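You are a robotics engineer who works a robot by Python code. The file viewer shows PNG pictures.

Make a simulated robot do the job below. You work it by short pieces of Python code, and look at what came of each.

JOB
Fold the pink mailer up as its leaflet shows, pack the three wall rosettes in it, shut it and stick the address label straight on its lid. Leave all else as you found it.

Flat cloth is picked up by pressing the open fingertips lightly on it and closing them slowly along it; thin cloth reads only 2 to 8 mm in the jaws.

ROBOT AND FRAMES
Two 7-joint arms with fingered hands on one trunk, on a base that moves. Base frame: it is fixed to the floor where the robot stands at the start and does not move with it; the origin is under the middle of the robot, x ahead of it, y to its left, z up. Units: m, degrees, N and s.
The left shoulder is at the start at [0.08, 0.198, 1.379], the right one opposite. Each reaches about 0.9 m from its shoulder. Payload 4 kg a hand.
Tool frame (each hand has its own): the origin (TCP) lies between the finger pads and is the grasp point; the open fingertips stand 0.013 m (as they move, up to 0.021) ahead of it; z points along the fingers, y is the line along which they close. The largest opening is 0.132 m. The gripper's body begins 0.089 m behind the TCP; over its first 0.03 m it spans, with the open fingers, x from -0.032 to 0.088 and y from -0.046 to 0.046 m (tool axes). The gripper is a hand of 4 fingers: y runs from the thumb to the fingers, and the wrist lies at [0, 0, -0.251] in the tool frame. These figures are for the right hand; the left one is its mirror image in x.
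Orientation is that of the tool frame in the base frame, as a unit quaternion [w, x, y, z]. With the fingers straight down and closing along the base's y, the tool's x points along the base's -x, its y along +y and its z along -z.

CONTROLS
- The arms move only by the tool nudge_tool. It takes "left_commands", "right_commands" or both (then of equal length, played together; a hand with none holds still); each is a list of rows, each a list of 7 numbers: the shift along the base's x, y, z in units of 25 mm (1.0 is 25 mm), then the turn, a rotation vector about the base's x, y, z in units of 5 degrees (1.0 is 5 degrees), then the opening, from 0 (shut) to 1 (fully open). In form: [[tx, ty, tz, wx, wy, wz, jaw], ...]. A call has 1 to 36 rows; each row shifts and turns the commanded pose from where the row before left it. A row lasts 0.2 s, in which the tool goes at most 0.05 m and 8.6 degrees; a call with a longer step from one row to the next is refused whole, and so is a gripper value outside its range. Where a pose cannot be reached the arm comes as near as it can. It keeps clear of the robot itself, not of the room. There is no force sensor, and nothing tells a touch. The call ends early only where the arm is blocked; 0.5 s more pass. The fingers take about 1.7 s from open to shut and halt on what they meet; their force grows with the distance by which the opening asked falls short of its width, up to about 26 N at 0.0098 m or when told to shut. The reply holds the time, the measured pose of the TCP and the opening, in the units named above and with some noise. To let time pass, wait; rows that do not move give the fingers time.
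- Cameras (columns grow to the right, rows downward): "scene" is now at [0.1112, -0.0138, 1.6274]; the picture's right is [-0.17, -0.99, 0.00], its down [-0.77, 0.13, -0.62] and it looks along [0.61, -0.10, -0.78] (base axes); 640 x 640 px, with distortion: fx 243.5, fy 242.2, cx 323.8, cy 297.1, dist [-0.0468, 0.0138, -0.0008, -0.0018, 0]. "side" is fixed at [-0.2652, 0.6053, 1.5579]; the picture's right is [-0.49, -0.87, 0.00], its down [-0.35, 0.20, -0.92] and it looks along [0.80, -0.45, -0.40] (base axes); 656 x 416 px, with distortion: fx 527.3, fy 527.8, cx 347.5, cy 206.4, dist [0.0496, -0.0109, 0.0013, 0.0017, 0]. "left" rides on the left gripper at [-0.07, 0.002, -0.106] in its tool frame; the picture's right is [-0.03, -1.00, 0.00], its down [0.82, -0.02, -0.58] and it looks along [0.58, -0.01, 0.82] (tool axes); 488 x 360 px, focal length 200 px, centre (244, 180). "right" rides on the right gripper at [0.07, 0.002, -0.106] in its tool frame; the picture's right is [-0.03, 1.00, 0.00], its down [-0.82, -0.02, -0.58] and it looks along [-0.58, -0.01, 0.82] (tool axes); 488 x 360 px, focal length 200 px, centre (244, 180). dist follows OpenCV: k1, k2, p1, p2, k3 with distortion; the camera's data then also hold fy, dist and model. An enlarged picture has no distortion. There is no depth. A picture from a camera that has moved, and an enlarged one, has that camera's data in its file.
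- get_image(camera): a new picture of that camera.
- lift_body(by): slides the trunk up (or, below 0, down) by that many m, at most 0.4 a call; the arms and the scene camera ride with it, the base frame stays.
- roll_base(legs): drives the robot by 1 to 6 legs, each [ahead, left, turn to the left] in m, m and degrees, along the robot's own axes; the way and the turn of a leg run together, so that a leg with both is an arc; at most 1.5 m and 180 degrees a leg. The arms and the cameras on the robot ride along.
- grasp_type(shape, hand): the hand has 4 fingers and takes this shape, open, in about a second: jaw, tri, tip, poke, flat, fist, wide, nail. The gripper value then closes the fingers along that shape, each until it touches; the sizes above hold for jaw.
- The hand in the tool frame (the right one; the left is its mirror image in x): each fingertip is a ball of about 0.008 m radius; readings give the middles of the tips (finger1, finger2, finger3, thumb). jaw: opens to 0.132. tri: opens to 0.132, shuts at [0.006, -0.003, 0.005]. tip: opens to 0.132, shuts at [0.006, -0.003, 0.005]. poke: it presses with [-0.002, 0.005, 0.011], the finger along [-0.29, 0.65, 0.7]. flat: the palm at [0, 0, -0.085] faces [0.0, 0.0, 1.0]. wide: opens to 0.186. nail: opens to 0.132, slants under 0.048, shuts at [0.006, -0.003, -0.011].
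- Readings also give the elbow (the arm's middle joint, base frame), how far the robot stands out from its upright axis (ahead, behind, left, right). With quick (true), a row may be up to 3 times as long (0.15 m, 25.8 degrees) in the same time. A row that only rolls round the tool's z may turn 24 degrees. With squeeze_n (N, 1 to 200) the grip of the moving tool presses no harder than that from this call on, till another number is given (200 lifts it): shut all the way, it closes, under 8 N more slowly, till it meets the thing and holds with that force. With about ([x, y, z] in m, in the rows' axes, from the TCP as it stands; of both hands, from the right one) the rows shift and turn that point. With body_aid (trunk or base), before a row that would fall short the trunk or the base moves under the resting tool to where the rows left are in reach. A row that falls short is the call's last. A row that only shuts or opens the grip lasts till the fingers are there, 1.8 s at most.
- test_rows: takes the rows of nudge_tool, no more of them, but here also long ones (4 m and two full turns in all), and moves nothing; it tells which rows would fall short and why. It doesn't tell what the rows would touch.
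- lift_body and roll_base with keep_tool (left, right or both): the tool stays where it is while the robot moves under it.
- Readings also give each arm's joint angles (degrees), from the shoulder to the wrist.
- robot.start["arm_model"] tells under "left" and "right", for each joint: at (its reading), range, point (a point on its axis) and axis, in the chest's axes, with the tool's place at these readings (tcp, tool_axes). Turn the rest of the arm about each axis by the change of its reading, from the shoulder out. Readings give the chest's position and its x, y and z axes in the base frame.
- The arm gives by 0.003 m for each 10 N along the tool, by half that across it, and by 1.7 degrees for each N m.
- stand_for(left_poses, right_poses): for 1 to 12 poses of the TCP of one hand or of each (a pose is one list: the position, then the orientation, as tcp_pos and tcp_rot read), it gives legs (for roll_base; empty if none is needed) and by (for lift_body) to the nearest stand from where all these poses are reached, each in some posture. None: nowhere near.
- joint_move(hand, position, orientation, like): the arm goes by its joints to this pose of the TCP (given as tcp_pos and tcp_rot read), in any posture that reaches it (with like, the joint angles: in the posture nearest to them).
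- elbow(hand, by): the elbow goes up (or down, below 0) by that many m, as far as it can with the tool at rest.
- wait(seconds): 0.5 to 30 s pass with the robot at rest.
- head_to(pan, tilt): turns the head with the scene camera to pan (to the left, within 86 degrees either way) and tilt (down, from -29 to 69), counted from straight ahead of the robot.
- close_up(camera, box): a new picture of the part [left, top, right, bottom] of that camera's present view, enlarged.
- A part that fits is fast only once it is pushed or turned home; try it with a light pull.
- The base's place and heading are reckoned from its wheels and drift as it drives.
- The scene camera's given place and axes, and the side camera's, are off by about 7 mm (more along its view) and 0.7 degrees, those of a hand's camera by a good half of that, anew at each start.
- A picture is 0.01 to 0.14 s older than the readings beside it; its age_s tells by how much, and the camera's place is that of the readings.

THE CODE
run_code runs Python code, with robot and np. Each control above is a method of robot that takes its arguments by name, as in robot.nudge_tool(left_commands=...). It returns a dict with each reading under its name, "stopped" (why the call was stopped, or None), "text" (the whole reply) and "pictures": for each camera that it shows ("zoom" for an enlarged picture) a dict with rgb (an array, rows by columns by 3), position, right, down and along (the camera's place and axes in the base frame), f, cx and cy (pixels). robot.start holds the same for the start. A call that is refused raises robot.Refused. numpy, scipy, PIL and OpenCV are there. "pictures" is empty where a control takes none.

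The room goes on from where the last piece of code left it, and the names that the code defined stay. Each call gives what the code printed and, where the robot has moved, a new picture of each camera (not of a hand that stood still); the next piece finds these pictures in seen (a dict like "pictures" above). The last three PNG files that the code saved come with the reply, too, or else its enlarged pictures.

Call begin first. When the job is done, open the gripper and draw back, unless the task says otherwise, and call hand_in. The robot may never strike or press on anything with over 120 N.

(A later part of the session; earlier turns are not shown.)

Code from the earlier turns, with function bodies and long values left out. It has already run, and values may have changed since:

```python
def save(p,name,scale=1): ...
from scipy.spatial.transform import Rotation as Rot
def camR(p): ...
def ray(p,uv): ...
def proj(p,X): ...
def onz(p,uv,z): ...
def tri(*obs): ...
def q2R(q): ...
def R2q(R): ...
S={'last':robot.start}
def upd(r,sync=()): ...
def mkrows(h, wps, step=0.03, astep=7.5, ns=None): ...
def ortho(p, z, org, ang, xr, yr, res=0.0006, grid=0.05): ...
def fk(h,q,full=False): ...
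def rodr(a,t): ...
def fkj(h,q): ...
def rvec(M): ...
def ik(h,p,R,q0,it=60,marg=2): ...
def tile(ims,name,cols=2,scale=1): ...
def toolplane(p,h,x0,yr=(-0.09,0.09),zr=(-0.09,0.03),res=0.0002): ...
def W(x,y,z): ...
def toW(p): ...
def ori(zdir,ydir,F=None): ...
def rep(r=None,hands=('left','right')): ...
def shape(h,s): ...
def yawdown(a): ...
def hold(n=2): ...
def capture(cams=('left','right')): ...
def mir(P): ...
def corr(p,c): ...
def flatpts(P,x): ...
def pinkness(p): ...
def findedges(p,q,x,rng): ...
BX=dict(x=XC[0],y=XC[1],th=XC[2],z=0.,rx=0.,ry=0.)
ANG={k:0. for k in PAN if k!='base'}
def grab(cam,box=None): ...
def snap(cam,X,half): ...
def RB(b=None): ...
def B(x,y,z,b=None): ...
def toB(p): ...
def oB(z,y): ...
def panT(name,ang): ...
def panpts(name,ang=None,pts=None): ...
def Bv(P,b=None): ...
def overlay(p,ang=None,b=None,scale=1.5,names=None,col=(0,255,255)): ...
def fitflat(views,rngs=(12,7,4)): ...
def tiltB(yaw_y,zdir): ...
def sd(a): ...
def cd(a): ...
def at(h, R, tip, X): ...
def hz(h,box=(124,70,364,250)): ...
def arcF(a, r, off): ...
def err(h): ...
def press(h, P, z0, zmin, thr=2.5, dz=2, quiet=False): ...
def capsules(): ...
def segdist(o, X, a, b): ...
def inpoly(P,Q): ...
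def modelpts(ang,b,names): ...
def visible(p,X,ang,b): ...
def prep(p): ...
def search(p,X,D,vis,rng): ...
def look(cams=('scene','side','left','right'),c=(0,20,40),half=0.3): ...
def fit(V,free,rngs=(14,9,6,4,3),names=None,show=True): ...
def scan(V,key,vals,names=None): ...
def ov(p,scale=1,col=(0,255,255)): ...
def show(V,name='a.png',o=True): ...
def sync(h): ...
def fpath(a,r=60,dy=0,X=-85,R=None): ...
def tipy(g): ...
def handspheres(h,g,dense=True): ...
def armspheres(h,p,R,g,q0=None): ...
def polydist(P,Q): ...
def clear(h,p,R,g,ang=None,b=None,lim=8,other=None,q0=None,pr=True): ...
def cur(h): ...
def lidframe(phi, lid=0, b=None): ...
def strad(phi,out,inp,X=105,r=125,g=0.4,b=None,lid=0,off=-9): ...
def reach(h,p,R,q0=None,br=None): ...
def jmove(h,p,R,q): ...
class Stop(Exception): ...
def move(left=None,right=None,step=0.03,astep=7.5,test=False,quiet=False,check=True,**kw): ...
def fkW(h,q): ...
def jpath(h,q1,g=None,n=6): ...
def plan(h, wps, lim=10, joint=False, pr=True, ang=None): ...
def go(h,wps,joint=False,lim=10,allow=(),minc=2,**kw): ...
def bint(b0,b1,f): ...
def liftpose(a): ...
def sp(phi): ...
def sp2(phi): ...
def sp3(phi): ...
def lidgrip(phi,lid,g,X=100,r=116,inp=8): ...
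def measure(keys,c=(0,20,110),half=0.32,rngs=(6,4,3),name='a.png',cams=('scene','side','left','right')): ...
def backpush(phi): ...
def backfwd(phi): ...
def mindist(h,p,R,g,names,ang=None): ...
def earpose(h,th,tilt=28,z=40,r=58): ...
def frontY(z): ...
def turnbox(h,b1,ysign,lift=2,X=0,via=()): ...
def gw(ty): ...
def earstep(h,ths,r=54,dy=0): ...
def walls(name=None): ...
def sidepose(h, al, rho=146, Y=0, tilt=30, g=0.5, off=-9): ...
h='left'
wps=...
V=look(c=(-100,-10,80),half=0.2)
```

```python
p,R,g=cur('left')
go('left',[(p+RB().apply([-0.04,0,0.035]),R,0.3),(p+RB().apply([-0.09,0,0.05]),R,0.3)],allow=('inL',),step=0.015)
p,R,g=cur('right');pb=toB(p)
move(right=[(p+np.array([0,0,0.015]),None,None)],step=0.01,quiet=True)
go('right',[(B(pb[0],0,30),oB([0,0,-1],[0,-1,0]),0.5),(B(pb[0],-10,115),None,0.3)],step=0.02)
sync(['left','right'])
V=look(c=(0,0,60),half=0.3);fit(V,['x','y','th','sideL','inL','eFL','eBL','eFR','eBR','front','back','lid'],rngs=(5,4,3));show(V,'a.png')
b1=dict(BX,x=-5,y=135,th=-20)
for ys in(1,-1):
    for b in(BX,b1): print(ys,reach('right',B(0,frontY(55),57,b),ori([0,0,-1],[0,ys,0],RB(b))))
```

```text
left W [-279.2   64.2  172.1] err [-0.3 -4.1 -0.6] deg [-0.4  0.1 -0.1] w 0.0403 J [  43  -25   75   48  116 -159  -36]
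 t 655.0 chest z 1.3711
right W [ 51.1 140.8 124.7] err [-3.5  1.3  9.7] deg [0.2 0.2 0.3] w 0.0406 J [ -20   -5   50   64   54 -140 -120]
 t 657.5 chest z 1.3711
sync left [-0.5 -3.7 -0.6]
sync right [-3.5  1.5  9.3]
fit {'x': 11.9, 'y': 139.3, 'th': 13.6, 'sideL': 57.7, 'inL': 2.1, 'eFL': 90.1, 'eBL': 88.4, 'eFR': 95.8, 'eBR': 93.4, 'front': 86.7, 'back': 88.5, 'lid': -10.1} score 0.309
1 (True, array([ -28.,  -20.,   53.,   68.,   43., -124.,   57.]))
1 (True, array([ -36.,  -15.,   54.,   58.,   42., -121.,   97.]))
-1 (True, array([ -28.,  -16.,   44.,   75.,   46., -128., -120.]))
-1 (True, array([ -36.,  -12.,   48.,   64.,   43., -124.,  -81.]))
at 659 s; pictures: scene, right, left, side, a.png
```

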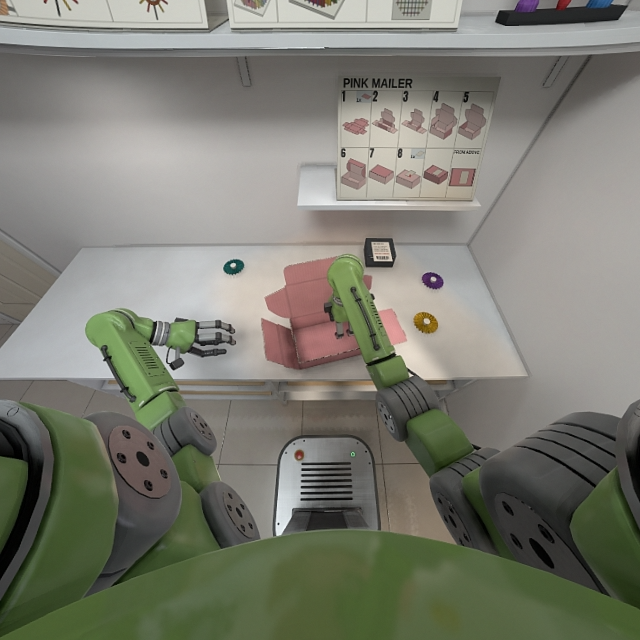

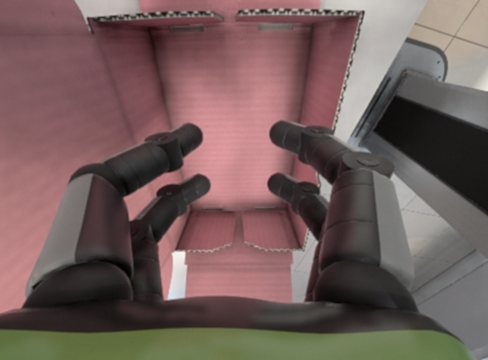

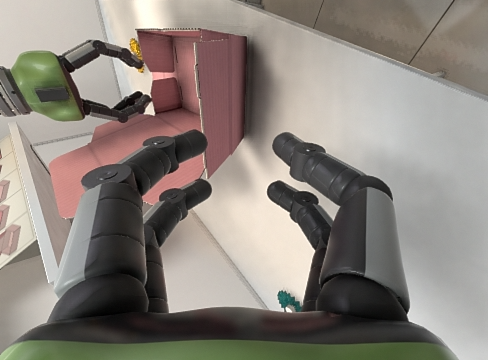

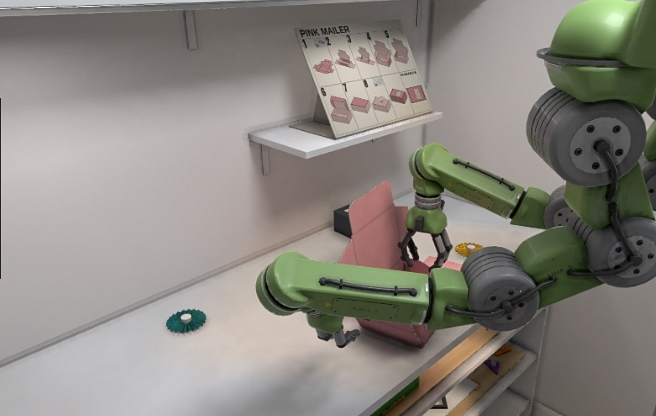

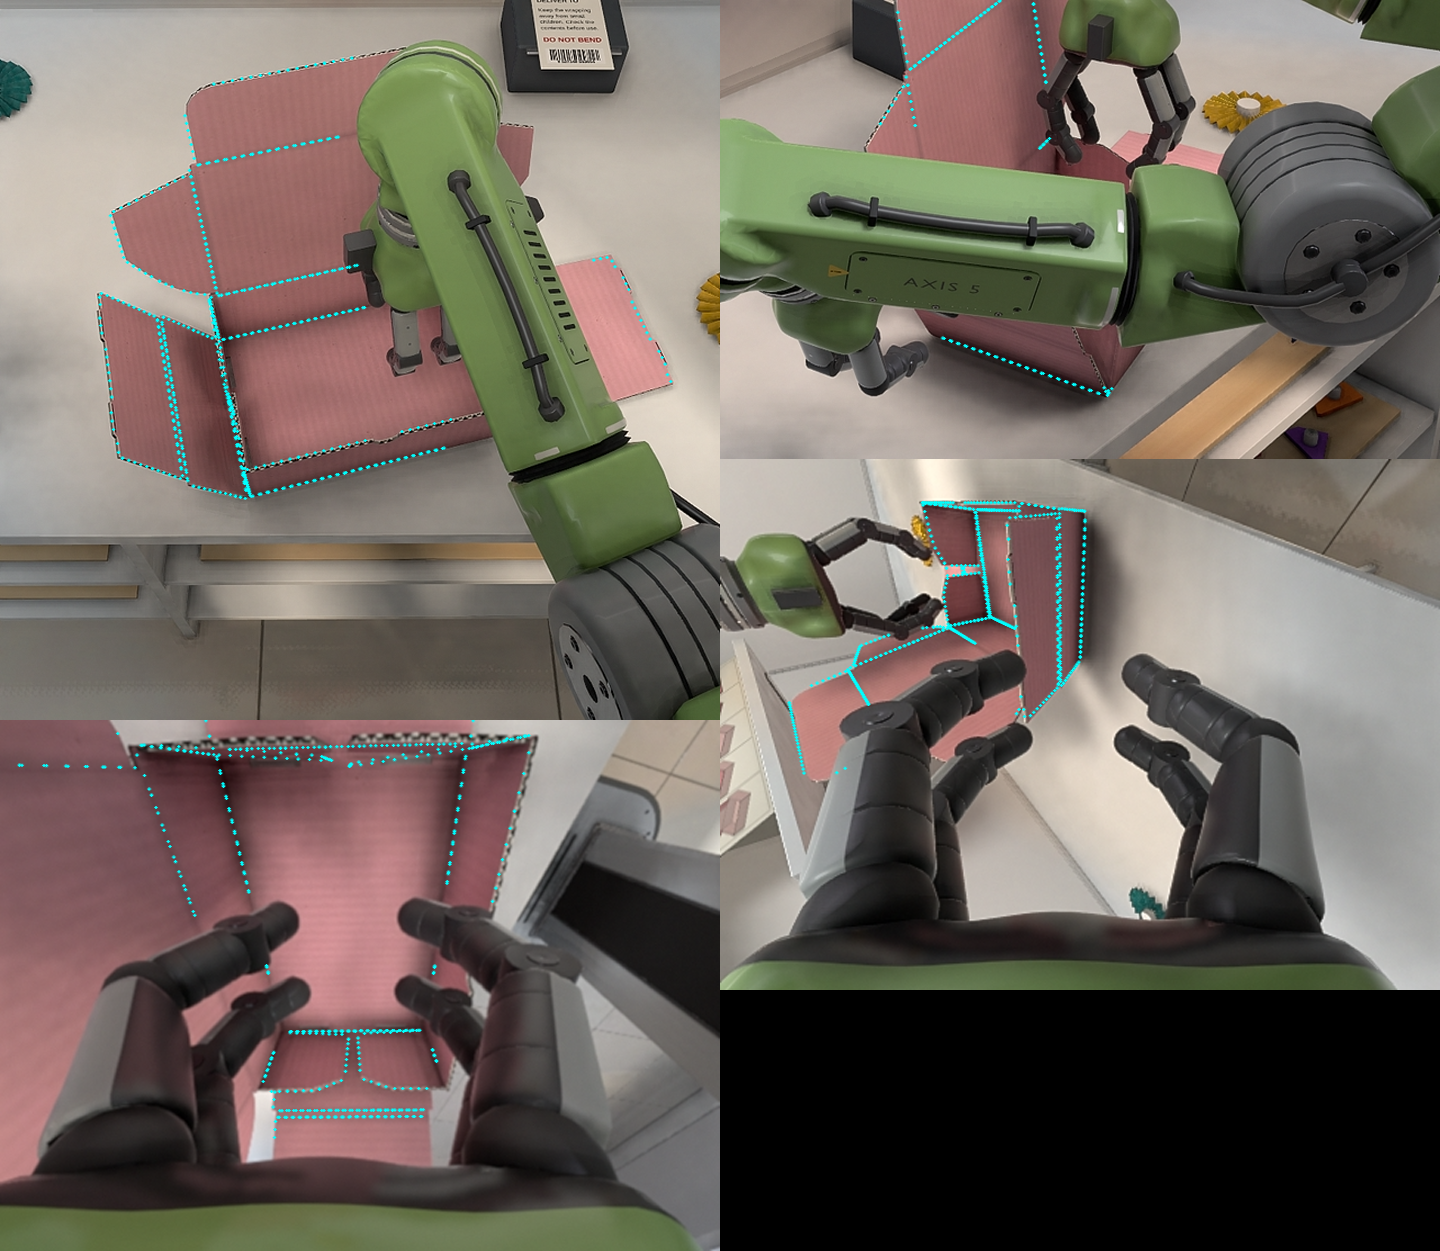

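```python
turnbox('right',b1,-1)
V=look(c=(0,0,60),half=0.32);fit(V,['x','y','th'],rngs=(9,6,4));fit(V,['x','y','th','sideL','eFL','eBL','eFR','eBR','front','back','lid'],rngs=(4,3));show(V,'a.png')
print(toW(B(275.6,-70.4,0)),toW(B(117,-76,0)))
```

```text
right W [-31.6  59.5 110. ] err [ 0.4 -1.1 -2. ] deg [ 0.2 -0.1  0.3] w 0.0398 J [ -36  -16   58   64   50 -135  -74]
 t 669.9 chest z 1.3709
fit {'x': -4.7, 'y': 136.7, 'th': -18.6} score 0.33
fit {'x': -4.8, 'y': 136.7, 'th': -18.5, 'sideL': 57.7, 'eFL': 90.7, 'eBL': 87.5, 'eFR': 93.4, 'eBR': 91.9, 'front': 86.7, 'back': 88.3, 'lid': -10.0} score 0.328
[234.1 -17.7   0. ] [82.  27.5  0. ]
at 670 s; pictures: scene, right, side, a.png
```

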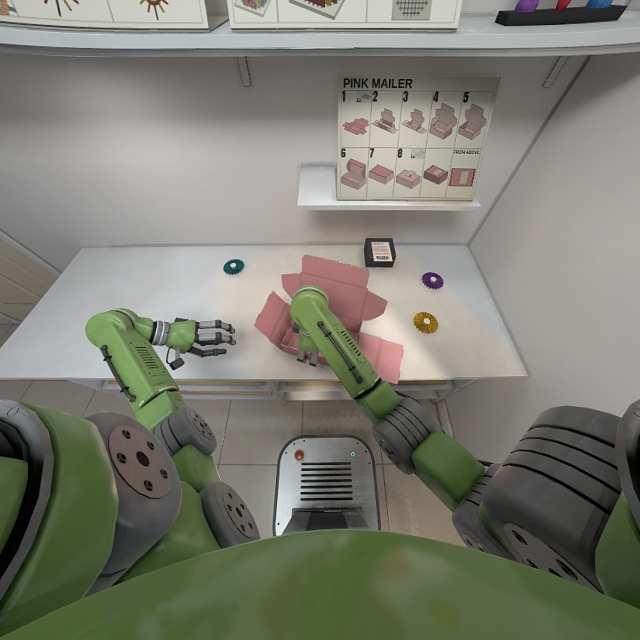

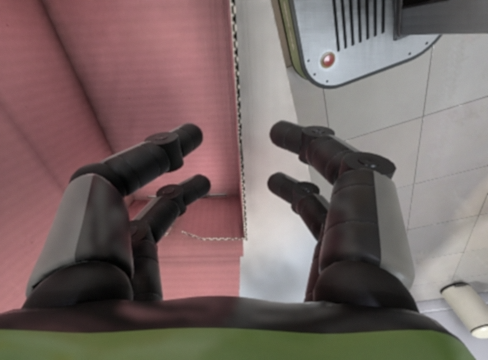

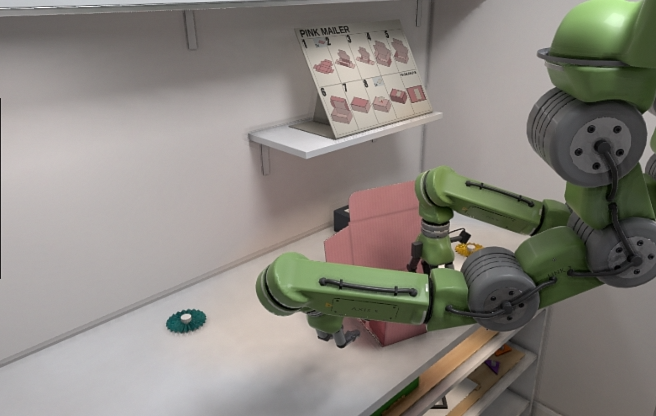

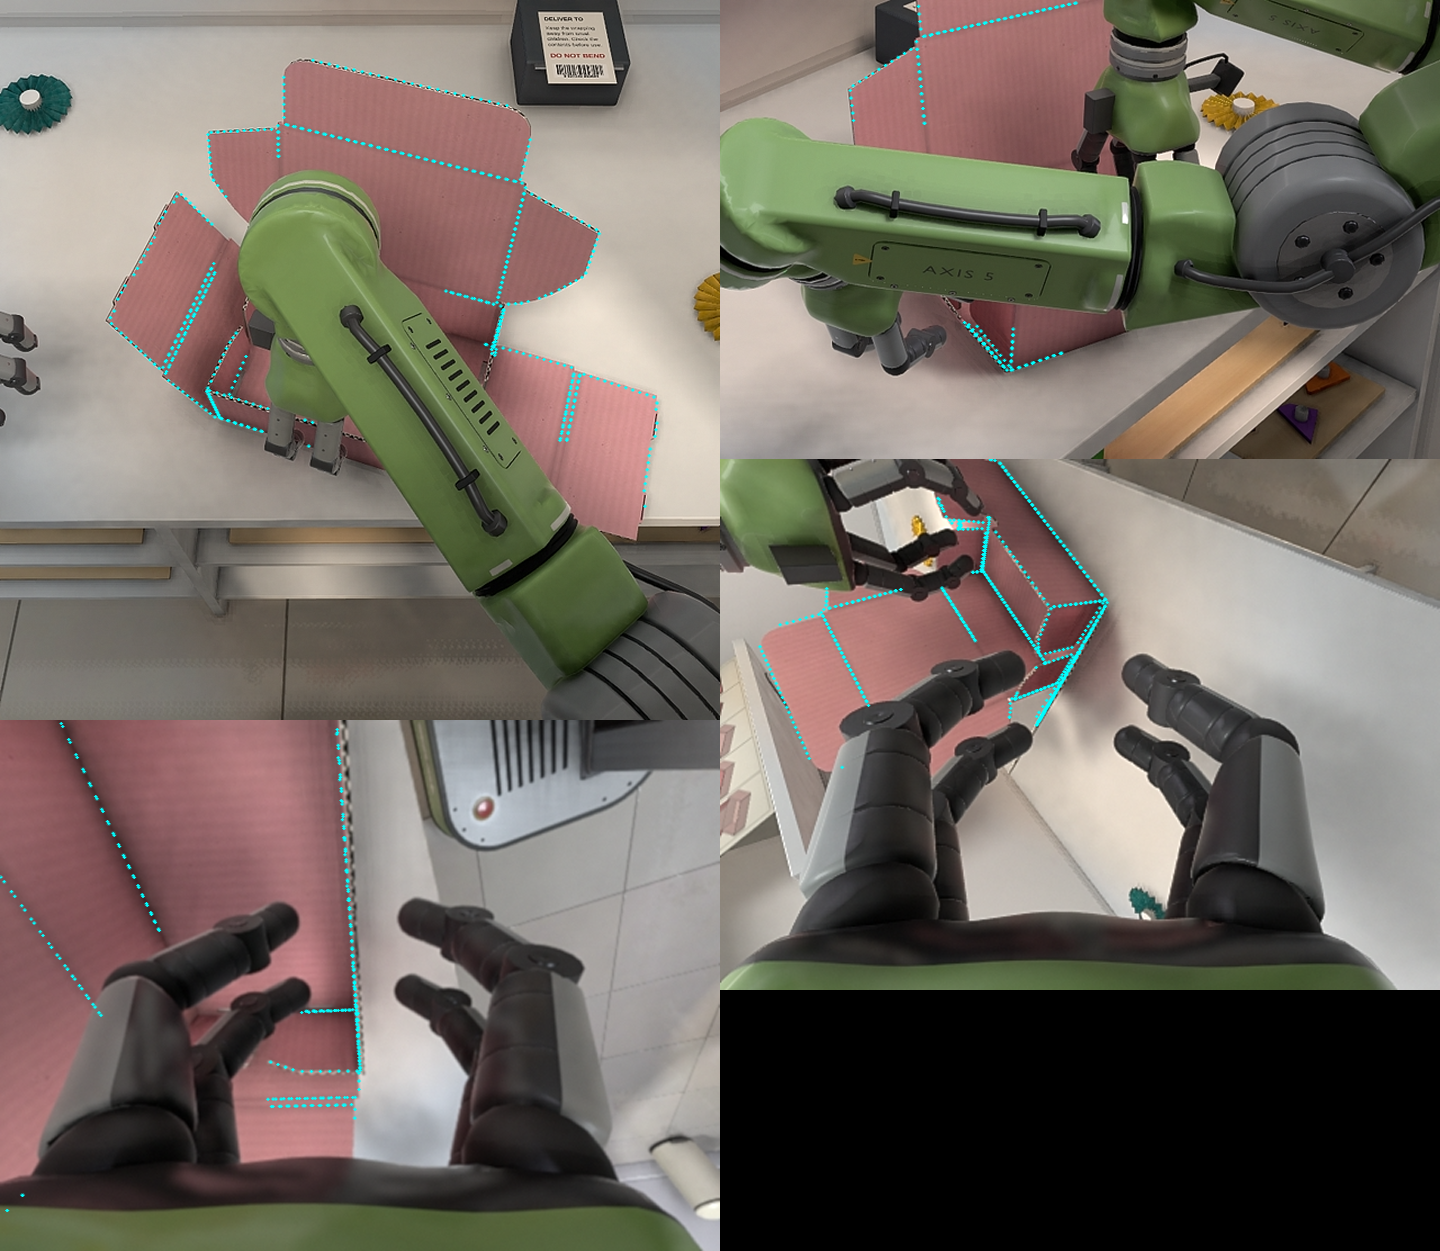

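```python
turnbox('right',dict(BX,x=-5,y=130,th=-19.5),-1)
V=look(c=(0,0,60),half=0.32);fit(V,['x','y','th'],rngs=(6,4,3));print(toW(B(275.6,-70.4,0)),toW(B(117,-76,0)))
h='right'
pr_,Rr_,gr_=sidepose(h,-4,178,-80,tilt=55,g=0.3)
Rb=oB([-sd(45),0,-cd(45)],[-1,0,0])
wr=[(B(120,-110,125),oB([-sd(15),0,-cd(15)],[0,-1,0]),0.3),(B(230,-80,110),oB([-sd(35),0,-cd(35)],[-1,-1,0]),0.3),(B(285,-75,90),Rb,0.3),(pr_+np.array([0,0,0.02]),Rr_,0.3),(pr_,Rr_,0.3)]
for k in range(1,6): plan(h,wr[:k])
Rh=oB([0,0,-1],[0,1,0])
for z in(150,110,15): print(reach('left',B(-55,0,z),Rh))
```

```text
right W [-30.7  52.6 109.8] err [ 0.7 -2.8 -2.2] deg [-0.2  0.3  0.2] w 0.0405 J [ -36  -17   58   66   52 -136  -74]
 t 677.5 chest z 1.3704
fit {'x': -4.8, 'y': 130.8, 'th': -19.1} score 0.325
[232.5 -26.1   0. ] [80.8 20.6  0. ]
plan right [ -16  -46   56  100   58 -127  -97] {}
plan right [  32  -51   59   91   84 -132  -97] {}
plan right [  50  -49   71   65   95 -141  -60] {}
plan right [  55  -35   56   52   96 -137  -74] {'inR:Mtip': 9}
plan right [  55  -31   52   51   93 -134  -78] {'inR:Mtip': 9}
(True, array([ -18.,  -11.,   72.,   44.,   49., -133.,   49.]))
(True, array([ -18.,   -9.,   64.,   47.,   45., -127.,   44.]))
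(True, array([ -18.,   -3.,   45.,   48.,   35., -110.,   35.]))
at 678 s; pictures: scene, right, side, 1051_zoom.png, 1053_zoom.png
```

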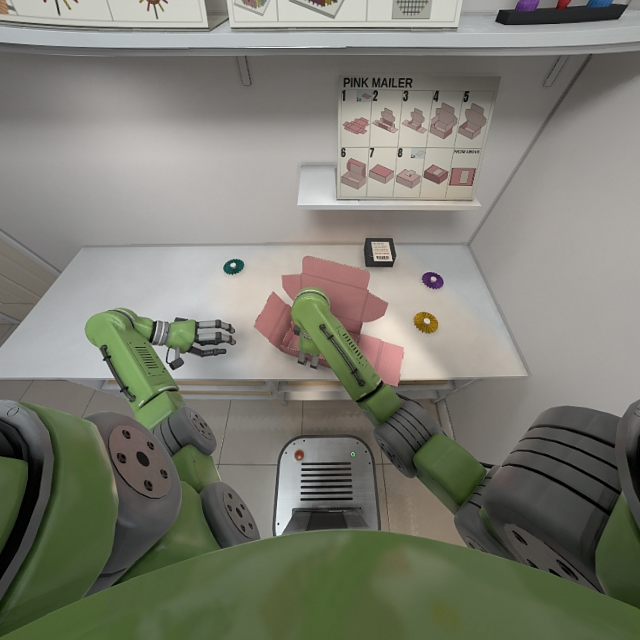

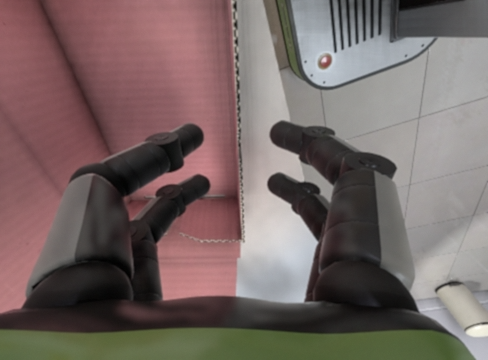

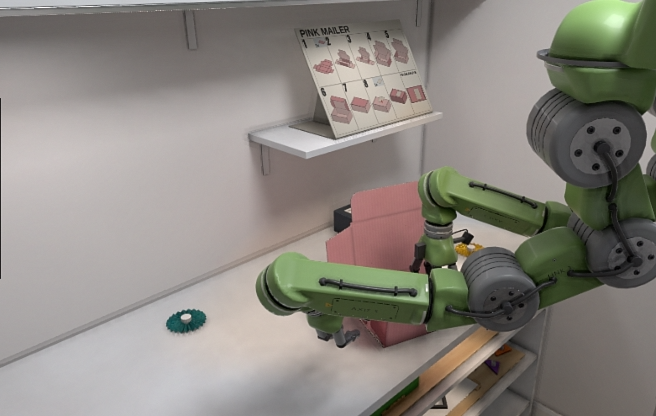

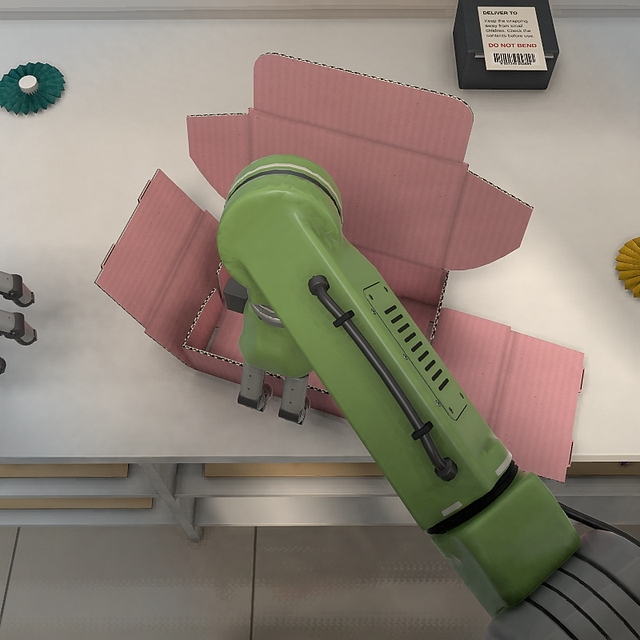

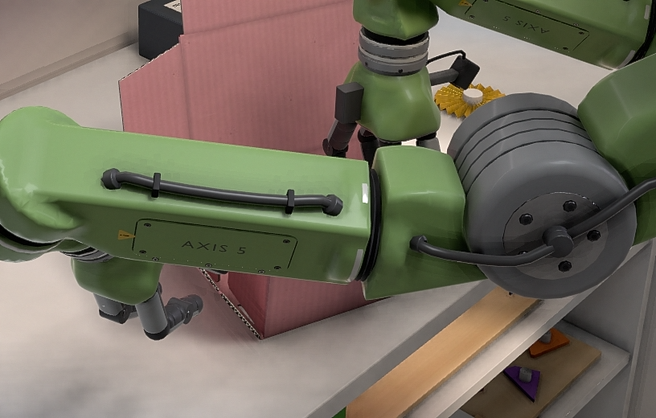

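```python
wr=[(B(100,-60,125),oB([-sd(10),0,-cd(10)],[0,-1,0]),0.3),(B(220,-10,105),oB([-sd(35),0,-cd(35)],[-1,-1,0]),0.3),(B(295,-30,60),Rb,0.3),(pr_+RB().apply([0.008,0.005,0.03]),Rr_,0.3),(pr_,Rr_,0.3)]
for k in range(1,6): plan('right',wr[:k])
go('right',wr,step=0.02,astep=6)
Rh=oB([0,0,-1],[0,-1,0])
wl=[(B(-190,-130,200),oB([sd(30),0,-cd(30)],[1,0,0]),0.3),(B(-90,-90,150),oB([sd(10),0,-cd(10)],[1,-1,0]),0.3),(B(-55,-20,125),Rh,0.4),(B(-55,-1,60),Rh,0.6),(B(-55,-1,25),Rh,0.78)]
for k in range(1,6): plan('left',wl[:k])
```

```text
plan right [ -17  -34   59   87   58 -134  -92] {}
plan right [  27  -36   57   79   82 -129  -94] {}
plan right [  47  -34   61   58   91 -135  -64] {}
plan right [  55  -34   57   52   99 -141  -70] {}
plan right [  55  -30   49   53   94 -135  -76] {}
right W [235.3 -37.8   4.6] err [-0.4 -0.4 -0.6] deg [ 0.1 -0.1 -0.4] w 0.0405 J [  56  -32   52   52   93 -134  -78]
 t 684.3 chest z 1.3707
plan left [  33  -26   88   37  108 -162  -42] {'NOREACH': -1}
plan left [  -5  -27   66   74   75 -153  -80] {'NOREACH': -1}
plan left [ -18   -3   40   77   61 -149 -119] {'NOREACH': -1}
plan left [ -18    5   23   75   47 -131 -133] {'NOREACH': -1}
plan left [ -18    7   18   73   42 -122 -139] {'NOREACH': -1, 'front:Ptip': 7, 'front:Pd': 8, 'back:Mtip': 9, 'back:Md': 9}
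at 684 s; pictures: scene, right, side
```

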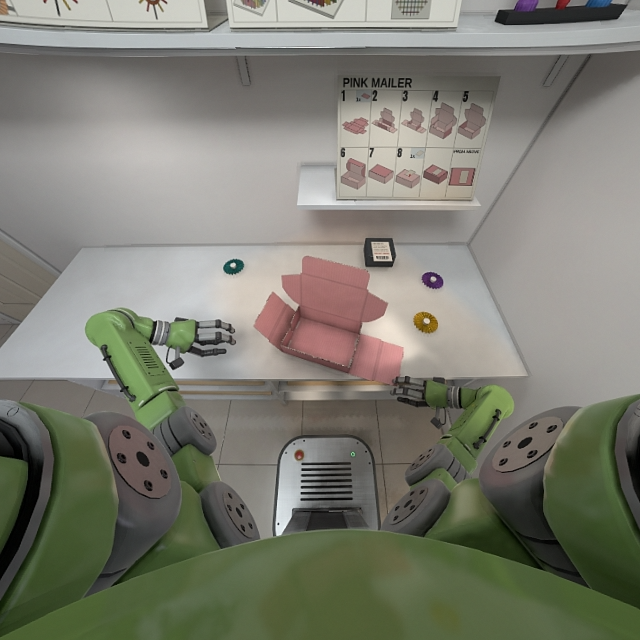

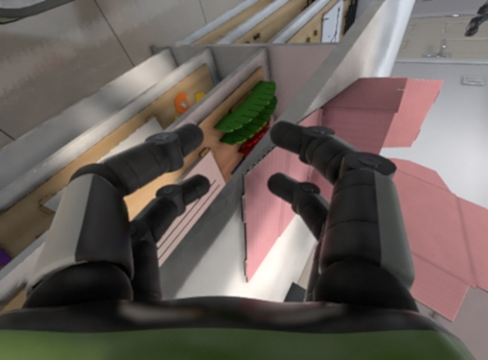

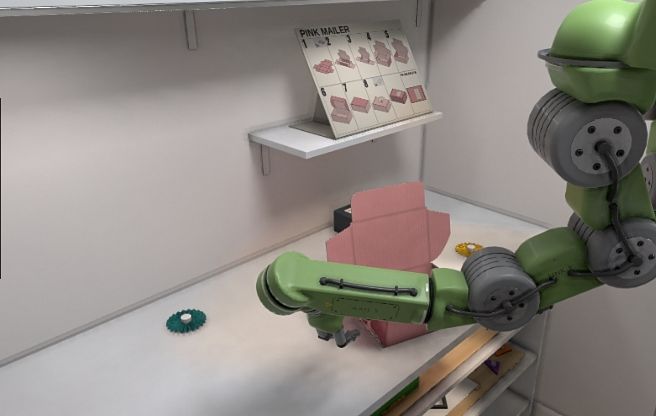

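```python
wl=[(B(-170,-150,150),oB([sd(35),0.3,-cd(35)],[1,0,0]),0.3),(B(-90,-90,135),oB([sd(10),0.1,-cd(10)],[1,-1,0]),0.3),(B(-55,-20,120),Rh,0.4),(B(-55,-1,60),Rh,0.6),(B(-55,-1,25),Rh,0.78)]
go('left',wl,step=0.025,astep=7)
print(err('left'))
z=press('left',lambda z:B(-55,-1,z),19,4,thr=7.5)
V=look(c=(150,-20,30),half=0.22);fit(V,['x','y','th'],rngs=(4,3));show(V,'a.png')
```

```text
plan left [ -18   13    5   81   43 -124 -137] {'front:Ptip': 7, 'front:Pd': 8, 'back:Mtip': 9, 'back:Md': 9}
left W [-57.  150.3  26.9] err [0.1 2.4 1.9] deg [0.2 0.2 0. ] w 0.1014 J [ -18    4   26   68   41 -121 -139]
 t 690.5 chest z 1.368
[0.1 2.4 1.9]
press left z 7 err [-0.   3.6  9. ]
fit {'x': -4.9, 'y': 131.0, 'th': -19.2} score 0.359
at 694 s; pictures: scene, left, side, a.png
```

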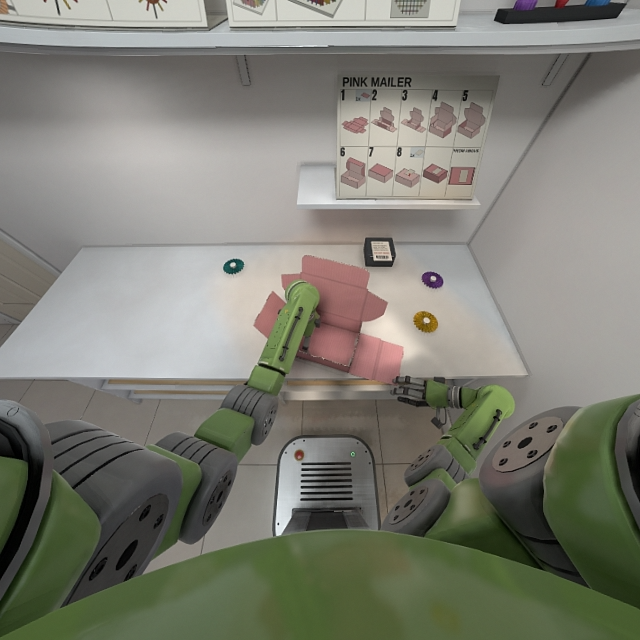

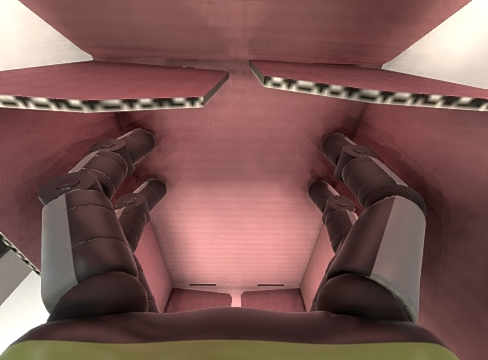

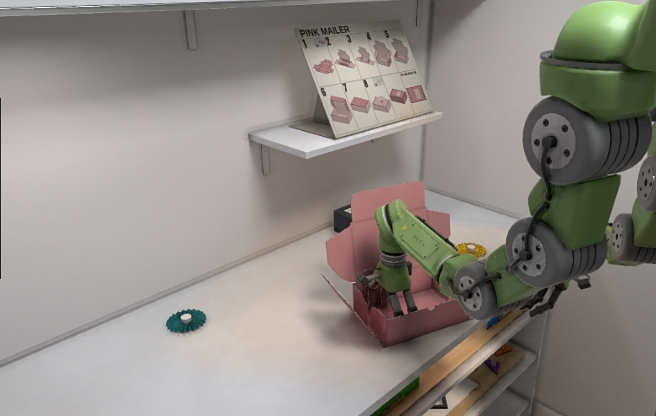

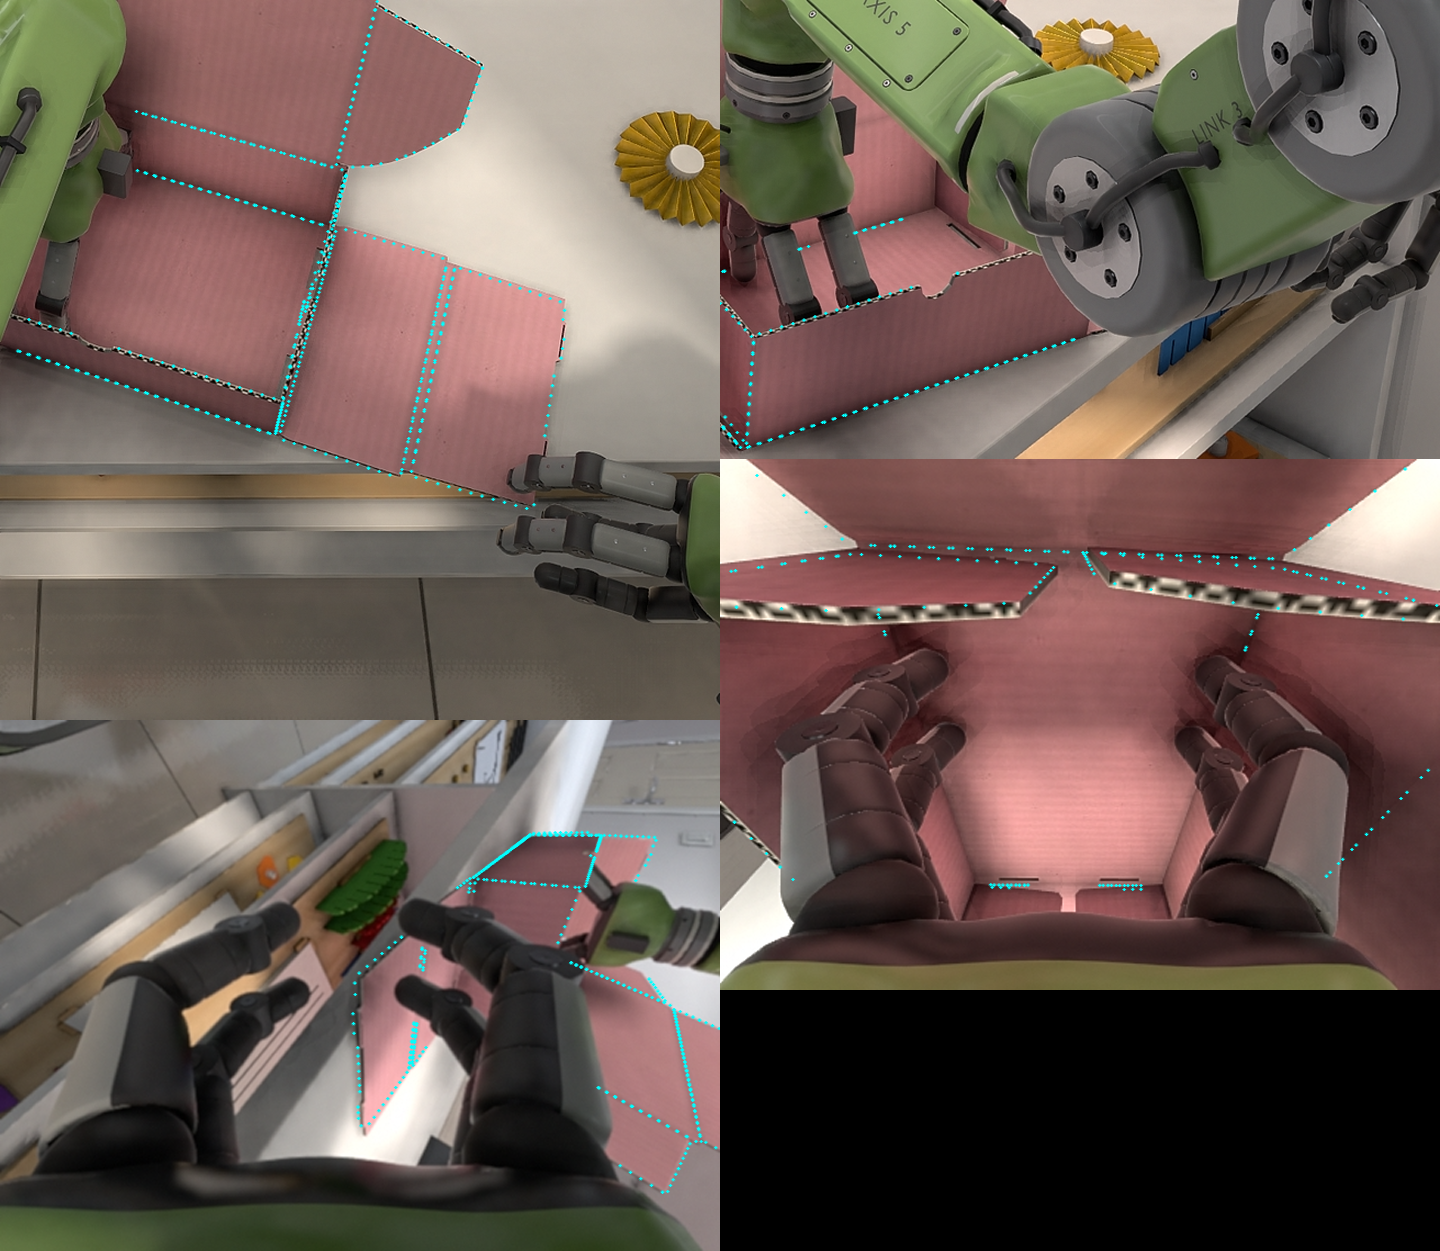

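```python
h='right'
go(h,[sidepose(h,-4,146,-78,tilt=55,g=0.3)],step=0.01,allow=('inR',))
move(right=[sidepose(h,al,rho,-78,tilt=55,g=0.3) for al,rho in [(0,146),(10,146),(22,146),(30,145),(40,144.5),(50,144)]],step=0.008,astep=3)
move(right=[sidepose(h,al,rho,-78,tilt=55,g=0.3) for al,rho in [(40,144.5),(30,145),(22,146),(12,145)]],step=0.012,astep=3)
ANG.update(sideR=19,stripR=0,inR=0)
V=look(c=(150,-10,50),half=0.2);scan(V,'sideR',range(8,34,2));fit(V,['x','y','th','sideR','inR'],rngs=(6,5,3));show(V,'a.png')
```

```text
plan right [  49  -35   51   56   93 -128  -76] {'inR:Md': 6, 'inR:Mm': 7, 'TABLE:Mtip': 8, 'TABLE:Md': 9}
right W [206.6 -26.5   6.3] err [ 0.6 -1.6 -1.2] deg [ 0.2 -0.1 -0.4] w 0.0405 J [  49  -35   51   57   92 -128  -77]
 t 696.3 chest z 1.368
right wanted [163.  -10.  131.2] got [197.2 -21.2  76. ]
Traceback (most recent call last):
  File "code95", line 3, in <module>
    move(right=[sidepose(h,al,rho,-78,tilt=55,g=0.3) for al,rho in [(0,146),(10,146),(22,146),(30,145),(40,144.5),(50,144)]],step=0.008,astep=3)
    ~~~~^^^^^^^^^^^^^^^^^^^^^^^^^^^^^^^^^^^^^^^^^^^^^^^^^^^^^^^^^^^^^^^^^^^^^^^^^^^^^^^^^^^^^^^^^^^^^^^^^^^^^^^^^^^^^^^^^^^^^^^^^^^^^^^^^^^^^^^^
  File "code37", line 24, in move
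    raise Stop(str(r['stopped'])+str(odd))
Stop: stopped in row 13 (right hand): the arm was blocked; the commanded pose is now the measured one['stopped in row 13 (right hand): the arm was blocked; the commanded pose is now the measured one']
at 700 s; pictures: scene, right, left, side
```

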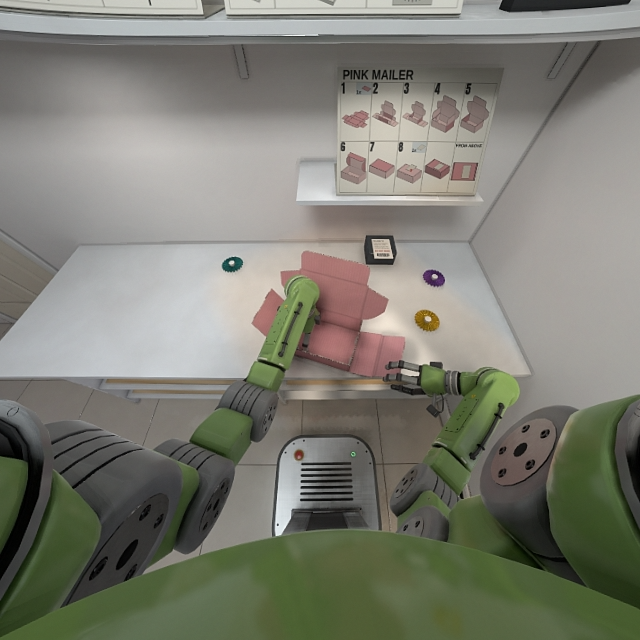

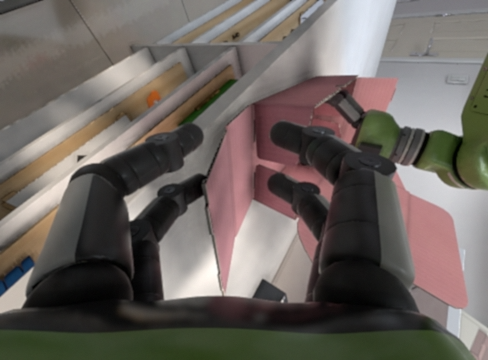

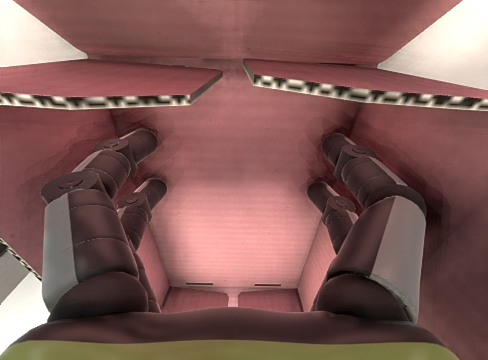

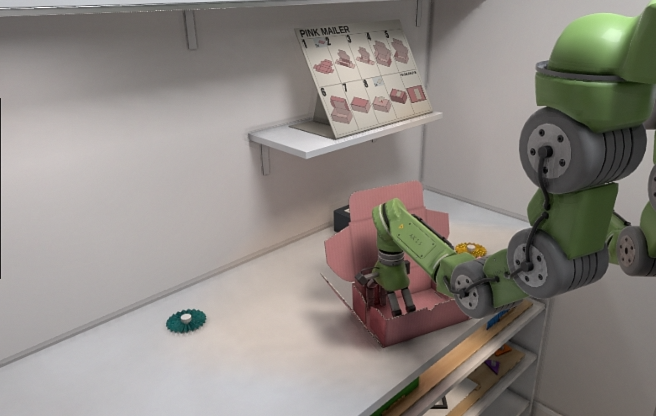

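```python
print(S['last']['text']);rep()
print(toW(S['last']['right_elbow']))
ANG.update(sideR=19,stripR=0,inR=3)
V=look(c=(150,-10,50),half=0.25);scan(V,'sideR',range(8,34,2));fit(V,['x','y','th','sideR','inR'],rngs=(6,5,3));show(V,'a.png')
```

```text
t: 699.8
left_tcp_pos: [0.6063, -0.0043, 0.8161]
left_tcp_rot: [-0.003, -0.688, 0.726, 0.0]
left_grip_width: 0.1015
left_shape: jaw
left_fingertips: [[-0.0176, 0.0594, 0.0044], [0.0176, 0.0599, 0.0055], [0.0169, -0.0583, 0.0047], [-0.0186, -0.0597, 0.0053]]
left_joint angles: [-17.8, 1.8, 33.2, 61.6, 40.8, -119.2, -140.4]
left_elbow: [0.2974, 0.0048, 1.0692]
right_tcp_pos: [0.5081, -0.2961, 0.8762]
right_tcp_rot: [0.015, 0.027, 0.887, 0.461]
right_grip_width: 0.0398
right_shape: jaw
right_fingertips: [[0.0185, 0.0284, 0.0043], [-0.018, 0.0288, 0.0047], [-0.0182, -0.0272, 0.006], [0.0188, -0.0269, 0.0046]]
right_joint angles: [47.4, -42.3, 53.3, 76.1, 107.6, -144.0, -52.6]
right_elbow: [0.2386, -0.3438, 1.0729]
right joints allow a turn about the tool's z of: [0.0, -140.0]
trunk travel left (down, up): [-0.765, 0.075]
robot x, y, heading: [0.1407, -0.1969, 15.3]
stands out: [0.579, 0.275, 0.282, 0.438]
chest position: [0.1459, -0.199, 1.3543]
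chest axes: [[0.9624, 0.2716, -0.0017], [-0.2716, 0.9624, 0.0006], [0.0018, -0.0001, 1.0]]
head pan, tilt: [0.0, 55.1]
stopped in row 13 (right hand): the arm was blocked; the commanded pose is now the measured one
left W [-56.  154.1  15.9] err [1.1 6.2 8.9] deg [-0.3 -0.2 -0. ] w 0.1015 J [ -18    2   33   62   41 -119 -140]
right W [197.2 -21.2  76. ] err [0. 0. 0.] deg [0. 0. 0.] w 0.0398 J [  47  -42   53   76  108 -144  -53]
 t 699.8 chest z 1.3543
[ 168.2 -293.3  272.7]
fit {'x': -5.5, 'y': 131.9, 'th': -19.2, 'sideR': 20.8, 'inR': 7.9} score 0.355
at 700 s; pictures: a.png
```

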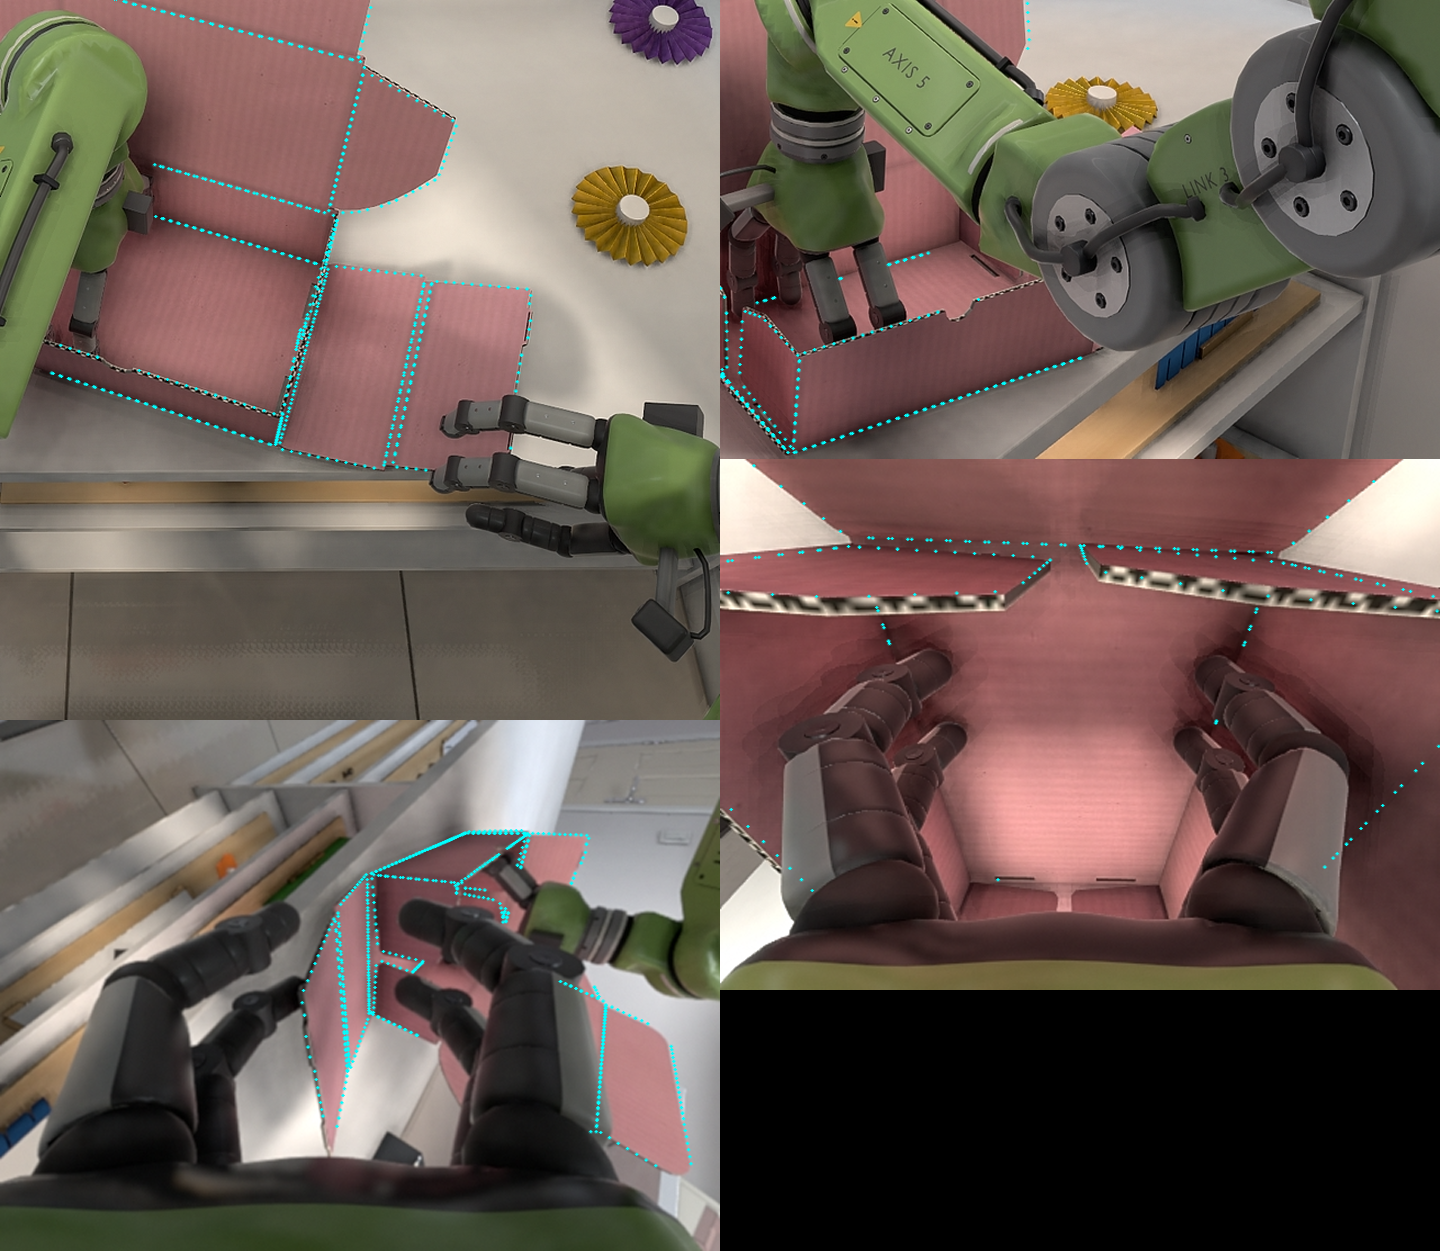

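```python
r=robot.lift_body(by=0.06,keep_tool='both');print(r['stopped']);upd(r);rep()
upd(r,['left','right'])
p,R,g=cur('left');move(left=[(p-np.array([0,0,0.0065]),None,None)],step=0.004)
def fold_(q): return sd(-q[1])*sd(q[0])
h='right';q=None
for al,rho,t in [(26,146,55),(35,145,50),(45,144.5,45),(52,144,42)]:
    p,R,g=sidepose(h,al,rho,-78,tilt=t,g=0.3);ok,q=reach(h,p,R,q);print(al,ok,q,round(fold_(q),2))
print(toB(cur('right')[0]),toB(sidepose(h,26,146,-78,tilt=55,g=0.3)[0]))
```

```text
None
left W [-55.3 152.8  17. ] err [ 1.8  4.9 10. ] deg [-0.3 -0.2 -0. ] w 0.103 J [ -18    3   32   52   34 -106 -147]
right W [198.  -21.3  75.3] err [ 0.9 -0.2 -0.7] deg [-0.1  0.1  0.1] w 0.0404 J [  48  -37   48   69   99 -134  -66]
 t 702.0 chest z 1.404
left W [-56.3 154.7  16.3] err [-1.   2.   5.8] deg [ 0.2 -0.2  0. ] w 0.1029 J [ -18    4   31   52   33 -105 -148]
 t 702.8 chest z 1.4047
26 True [  46.  -38.   49.   69.   99. -135.  -65.] 0.44
35 True [  41.  -43.   52.   77.   94. -131.  -61.] 0.45
45 True [  34.  -47.   55.   84.   89. -126.  -55.] 0.41
52 True [  28.  -50.   56.   88.   85. -123.  -51.] 0.36
[242.6 -77.7  75.3] [240.6 -78.   82.6]
at 703 s; pictures: scene, side
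```

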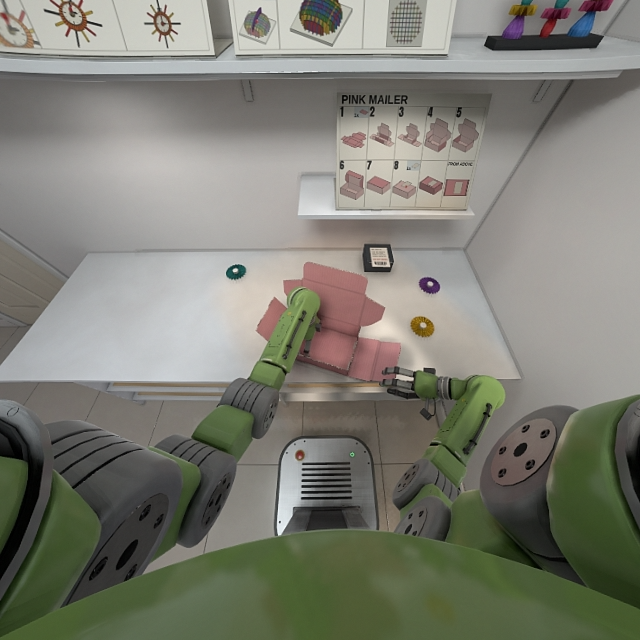

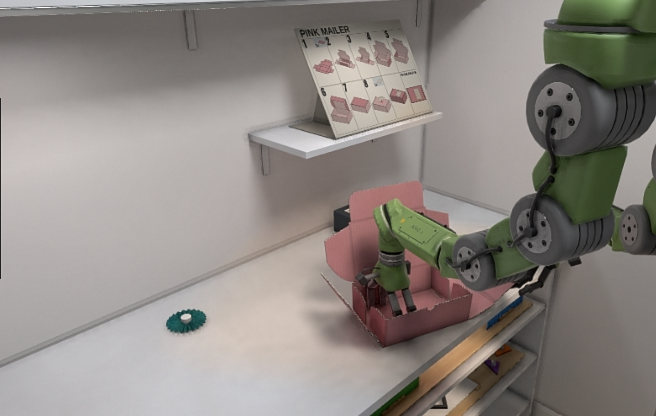

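```python
def sidepose2(h,al,rho,Yb,tilt,yaw,g=0.3,off=-9):
    sg=1 if h=='right' else -1
    R=Rot.from_rotvec([0,0,np.radians(sg*yaw)])*oB([-sg*sd(tilt),0,-cd(tilt)],[-sg,0,0])
    X=117.3+rho*cd(al)-off*sd(al);z=1+rho*sd(al)+off*cd(al)
    return at(h,R,(-sg*18,-(8+66*g),5),B(sg*X,Yb,z)),R,g
h='right';q=None;wps=[]
for al,rho,t,yw in [(23.5,146,52,12),(24,146,48,25),(35,145,46,25),(45,144.5,44,25),(51,144,42,25)]:
    p,R,g=sidepose2(h,al,rho,-60,t,yw);wps.append((p,R,g));ok,q=reach(h,p,R,q);print(al,ok,q,round(fold_(q),2),clear(h,p,R,g,ang={'sideR':al-4,'inR':8},pr=False,other=cur('left'))[1])
move(right=wps,step=0.008,astep=3)
move(right=[sidepose2(h,al,rho,-60,t,25) for al,rho,t in [(40,144.5,45),(30,145,47),(22,146,48),(13,145,48)]],step=0.012,astep=3)
ANG.update(sideR=19,stripR=0,inR=0)
V=look(c=(150,-10,50),half=0.2);scan(V,'sideR',range(8,34,2));fit(V,['x','y','th','sideR','inR'],rngs=(6,5,3));show(V,'a.png')
```

```text
23.5 True [  42.  -32.   50.   63.  100. -143.  -64.] 0.35 {'inR:Mtip': -1, 'inR:Md': -1, 'inR:Mm': 4}
24 True [  36.  -29.   52.   59.  100. -151.  -63.] 0.28 {'inR:Mtip': -1, 'inR:Md': -1, 'inR:Mm': 2}
35 True [  32.  -34.   58.   63.  101. -152.  -58.] 0.3 {'inR:Mtip': -1, 'inR:Md': 0, 'inR:Mm': 4}
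45 True [  28.  -38.   62.   67.  101. -150.  -54.] 0.29 {'inR:Mtip': -2, 'inR:Md': 0, 'inR:Mm': 6}
51 True [  25.  -40.   63.   70.   99. -148.  -52.] 0.27 {'inR:Mtip': -2, 'inR:Md': 1, 'inR:Mm': 7}
right W [161.3 -15.1 131.2] err [-1.   0.   1.6] deg [ 0.1 -0.1  0.3] w 0.0405 J [  25  -41   65   70   98 -148  -53]
 t 707.3 chest z 1.4046
right W [208.5 -30.6  49.4] err [ 0.6 -0.7  0.5] deg [ 0.3 -0.2  0. ] w 0.0404 J [  37  -25   47   58   94 -146  -71]
 t 709.9 chest z 1.4046
fit {'x': -5.3, 'y': 131.9, 'th': -19.0, 'sideR': 21.4, 'inR': 0.4} score 0.378
at 710 s; pictures: scene, right, side, a.png
```

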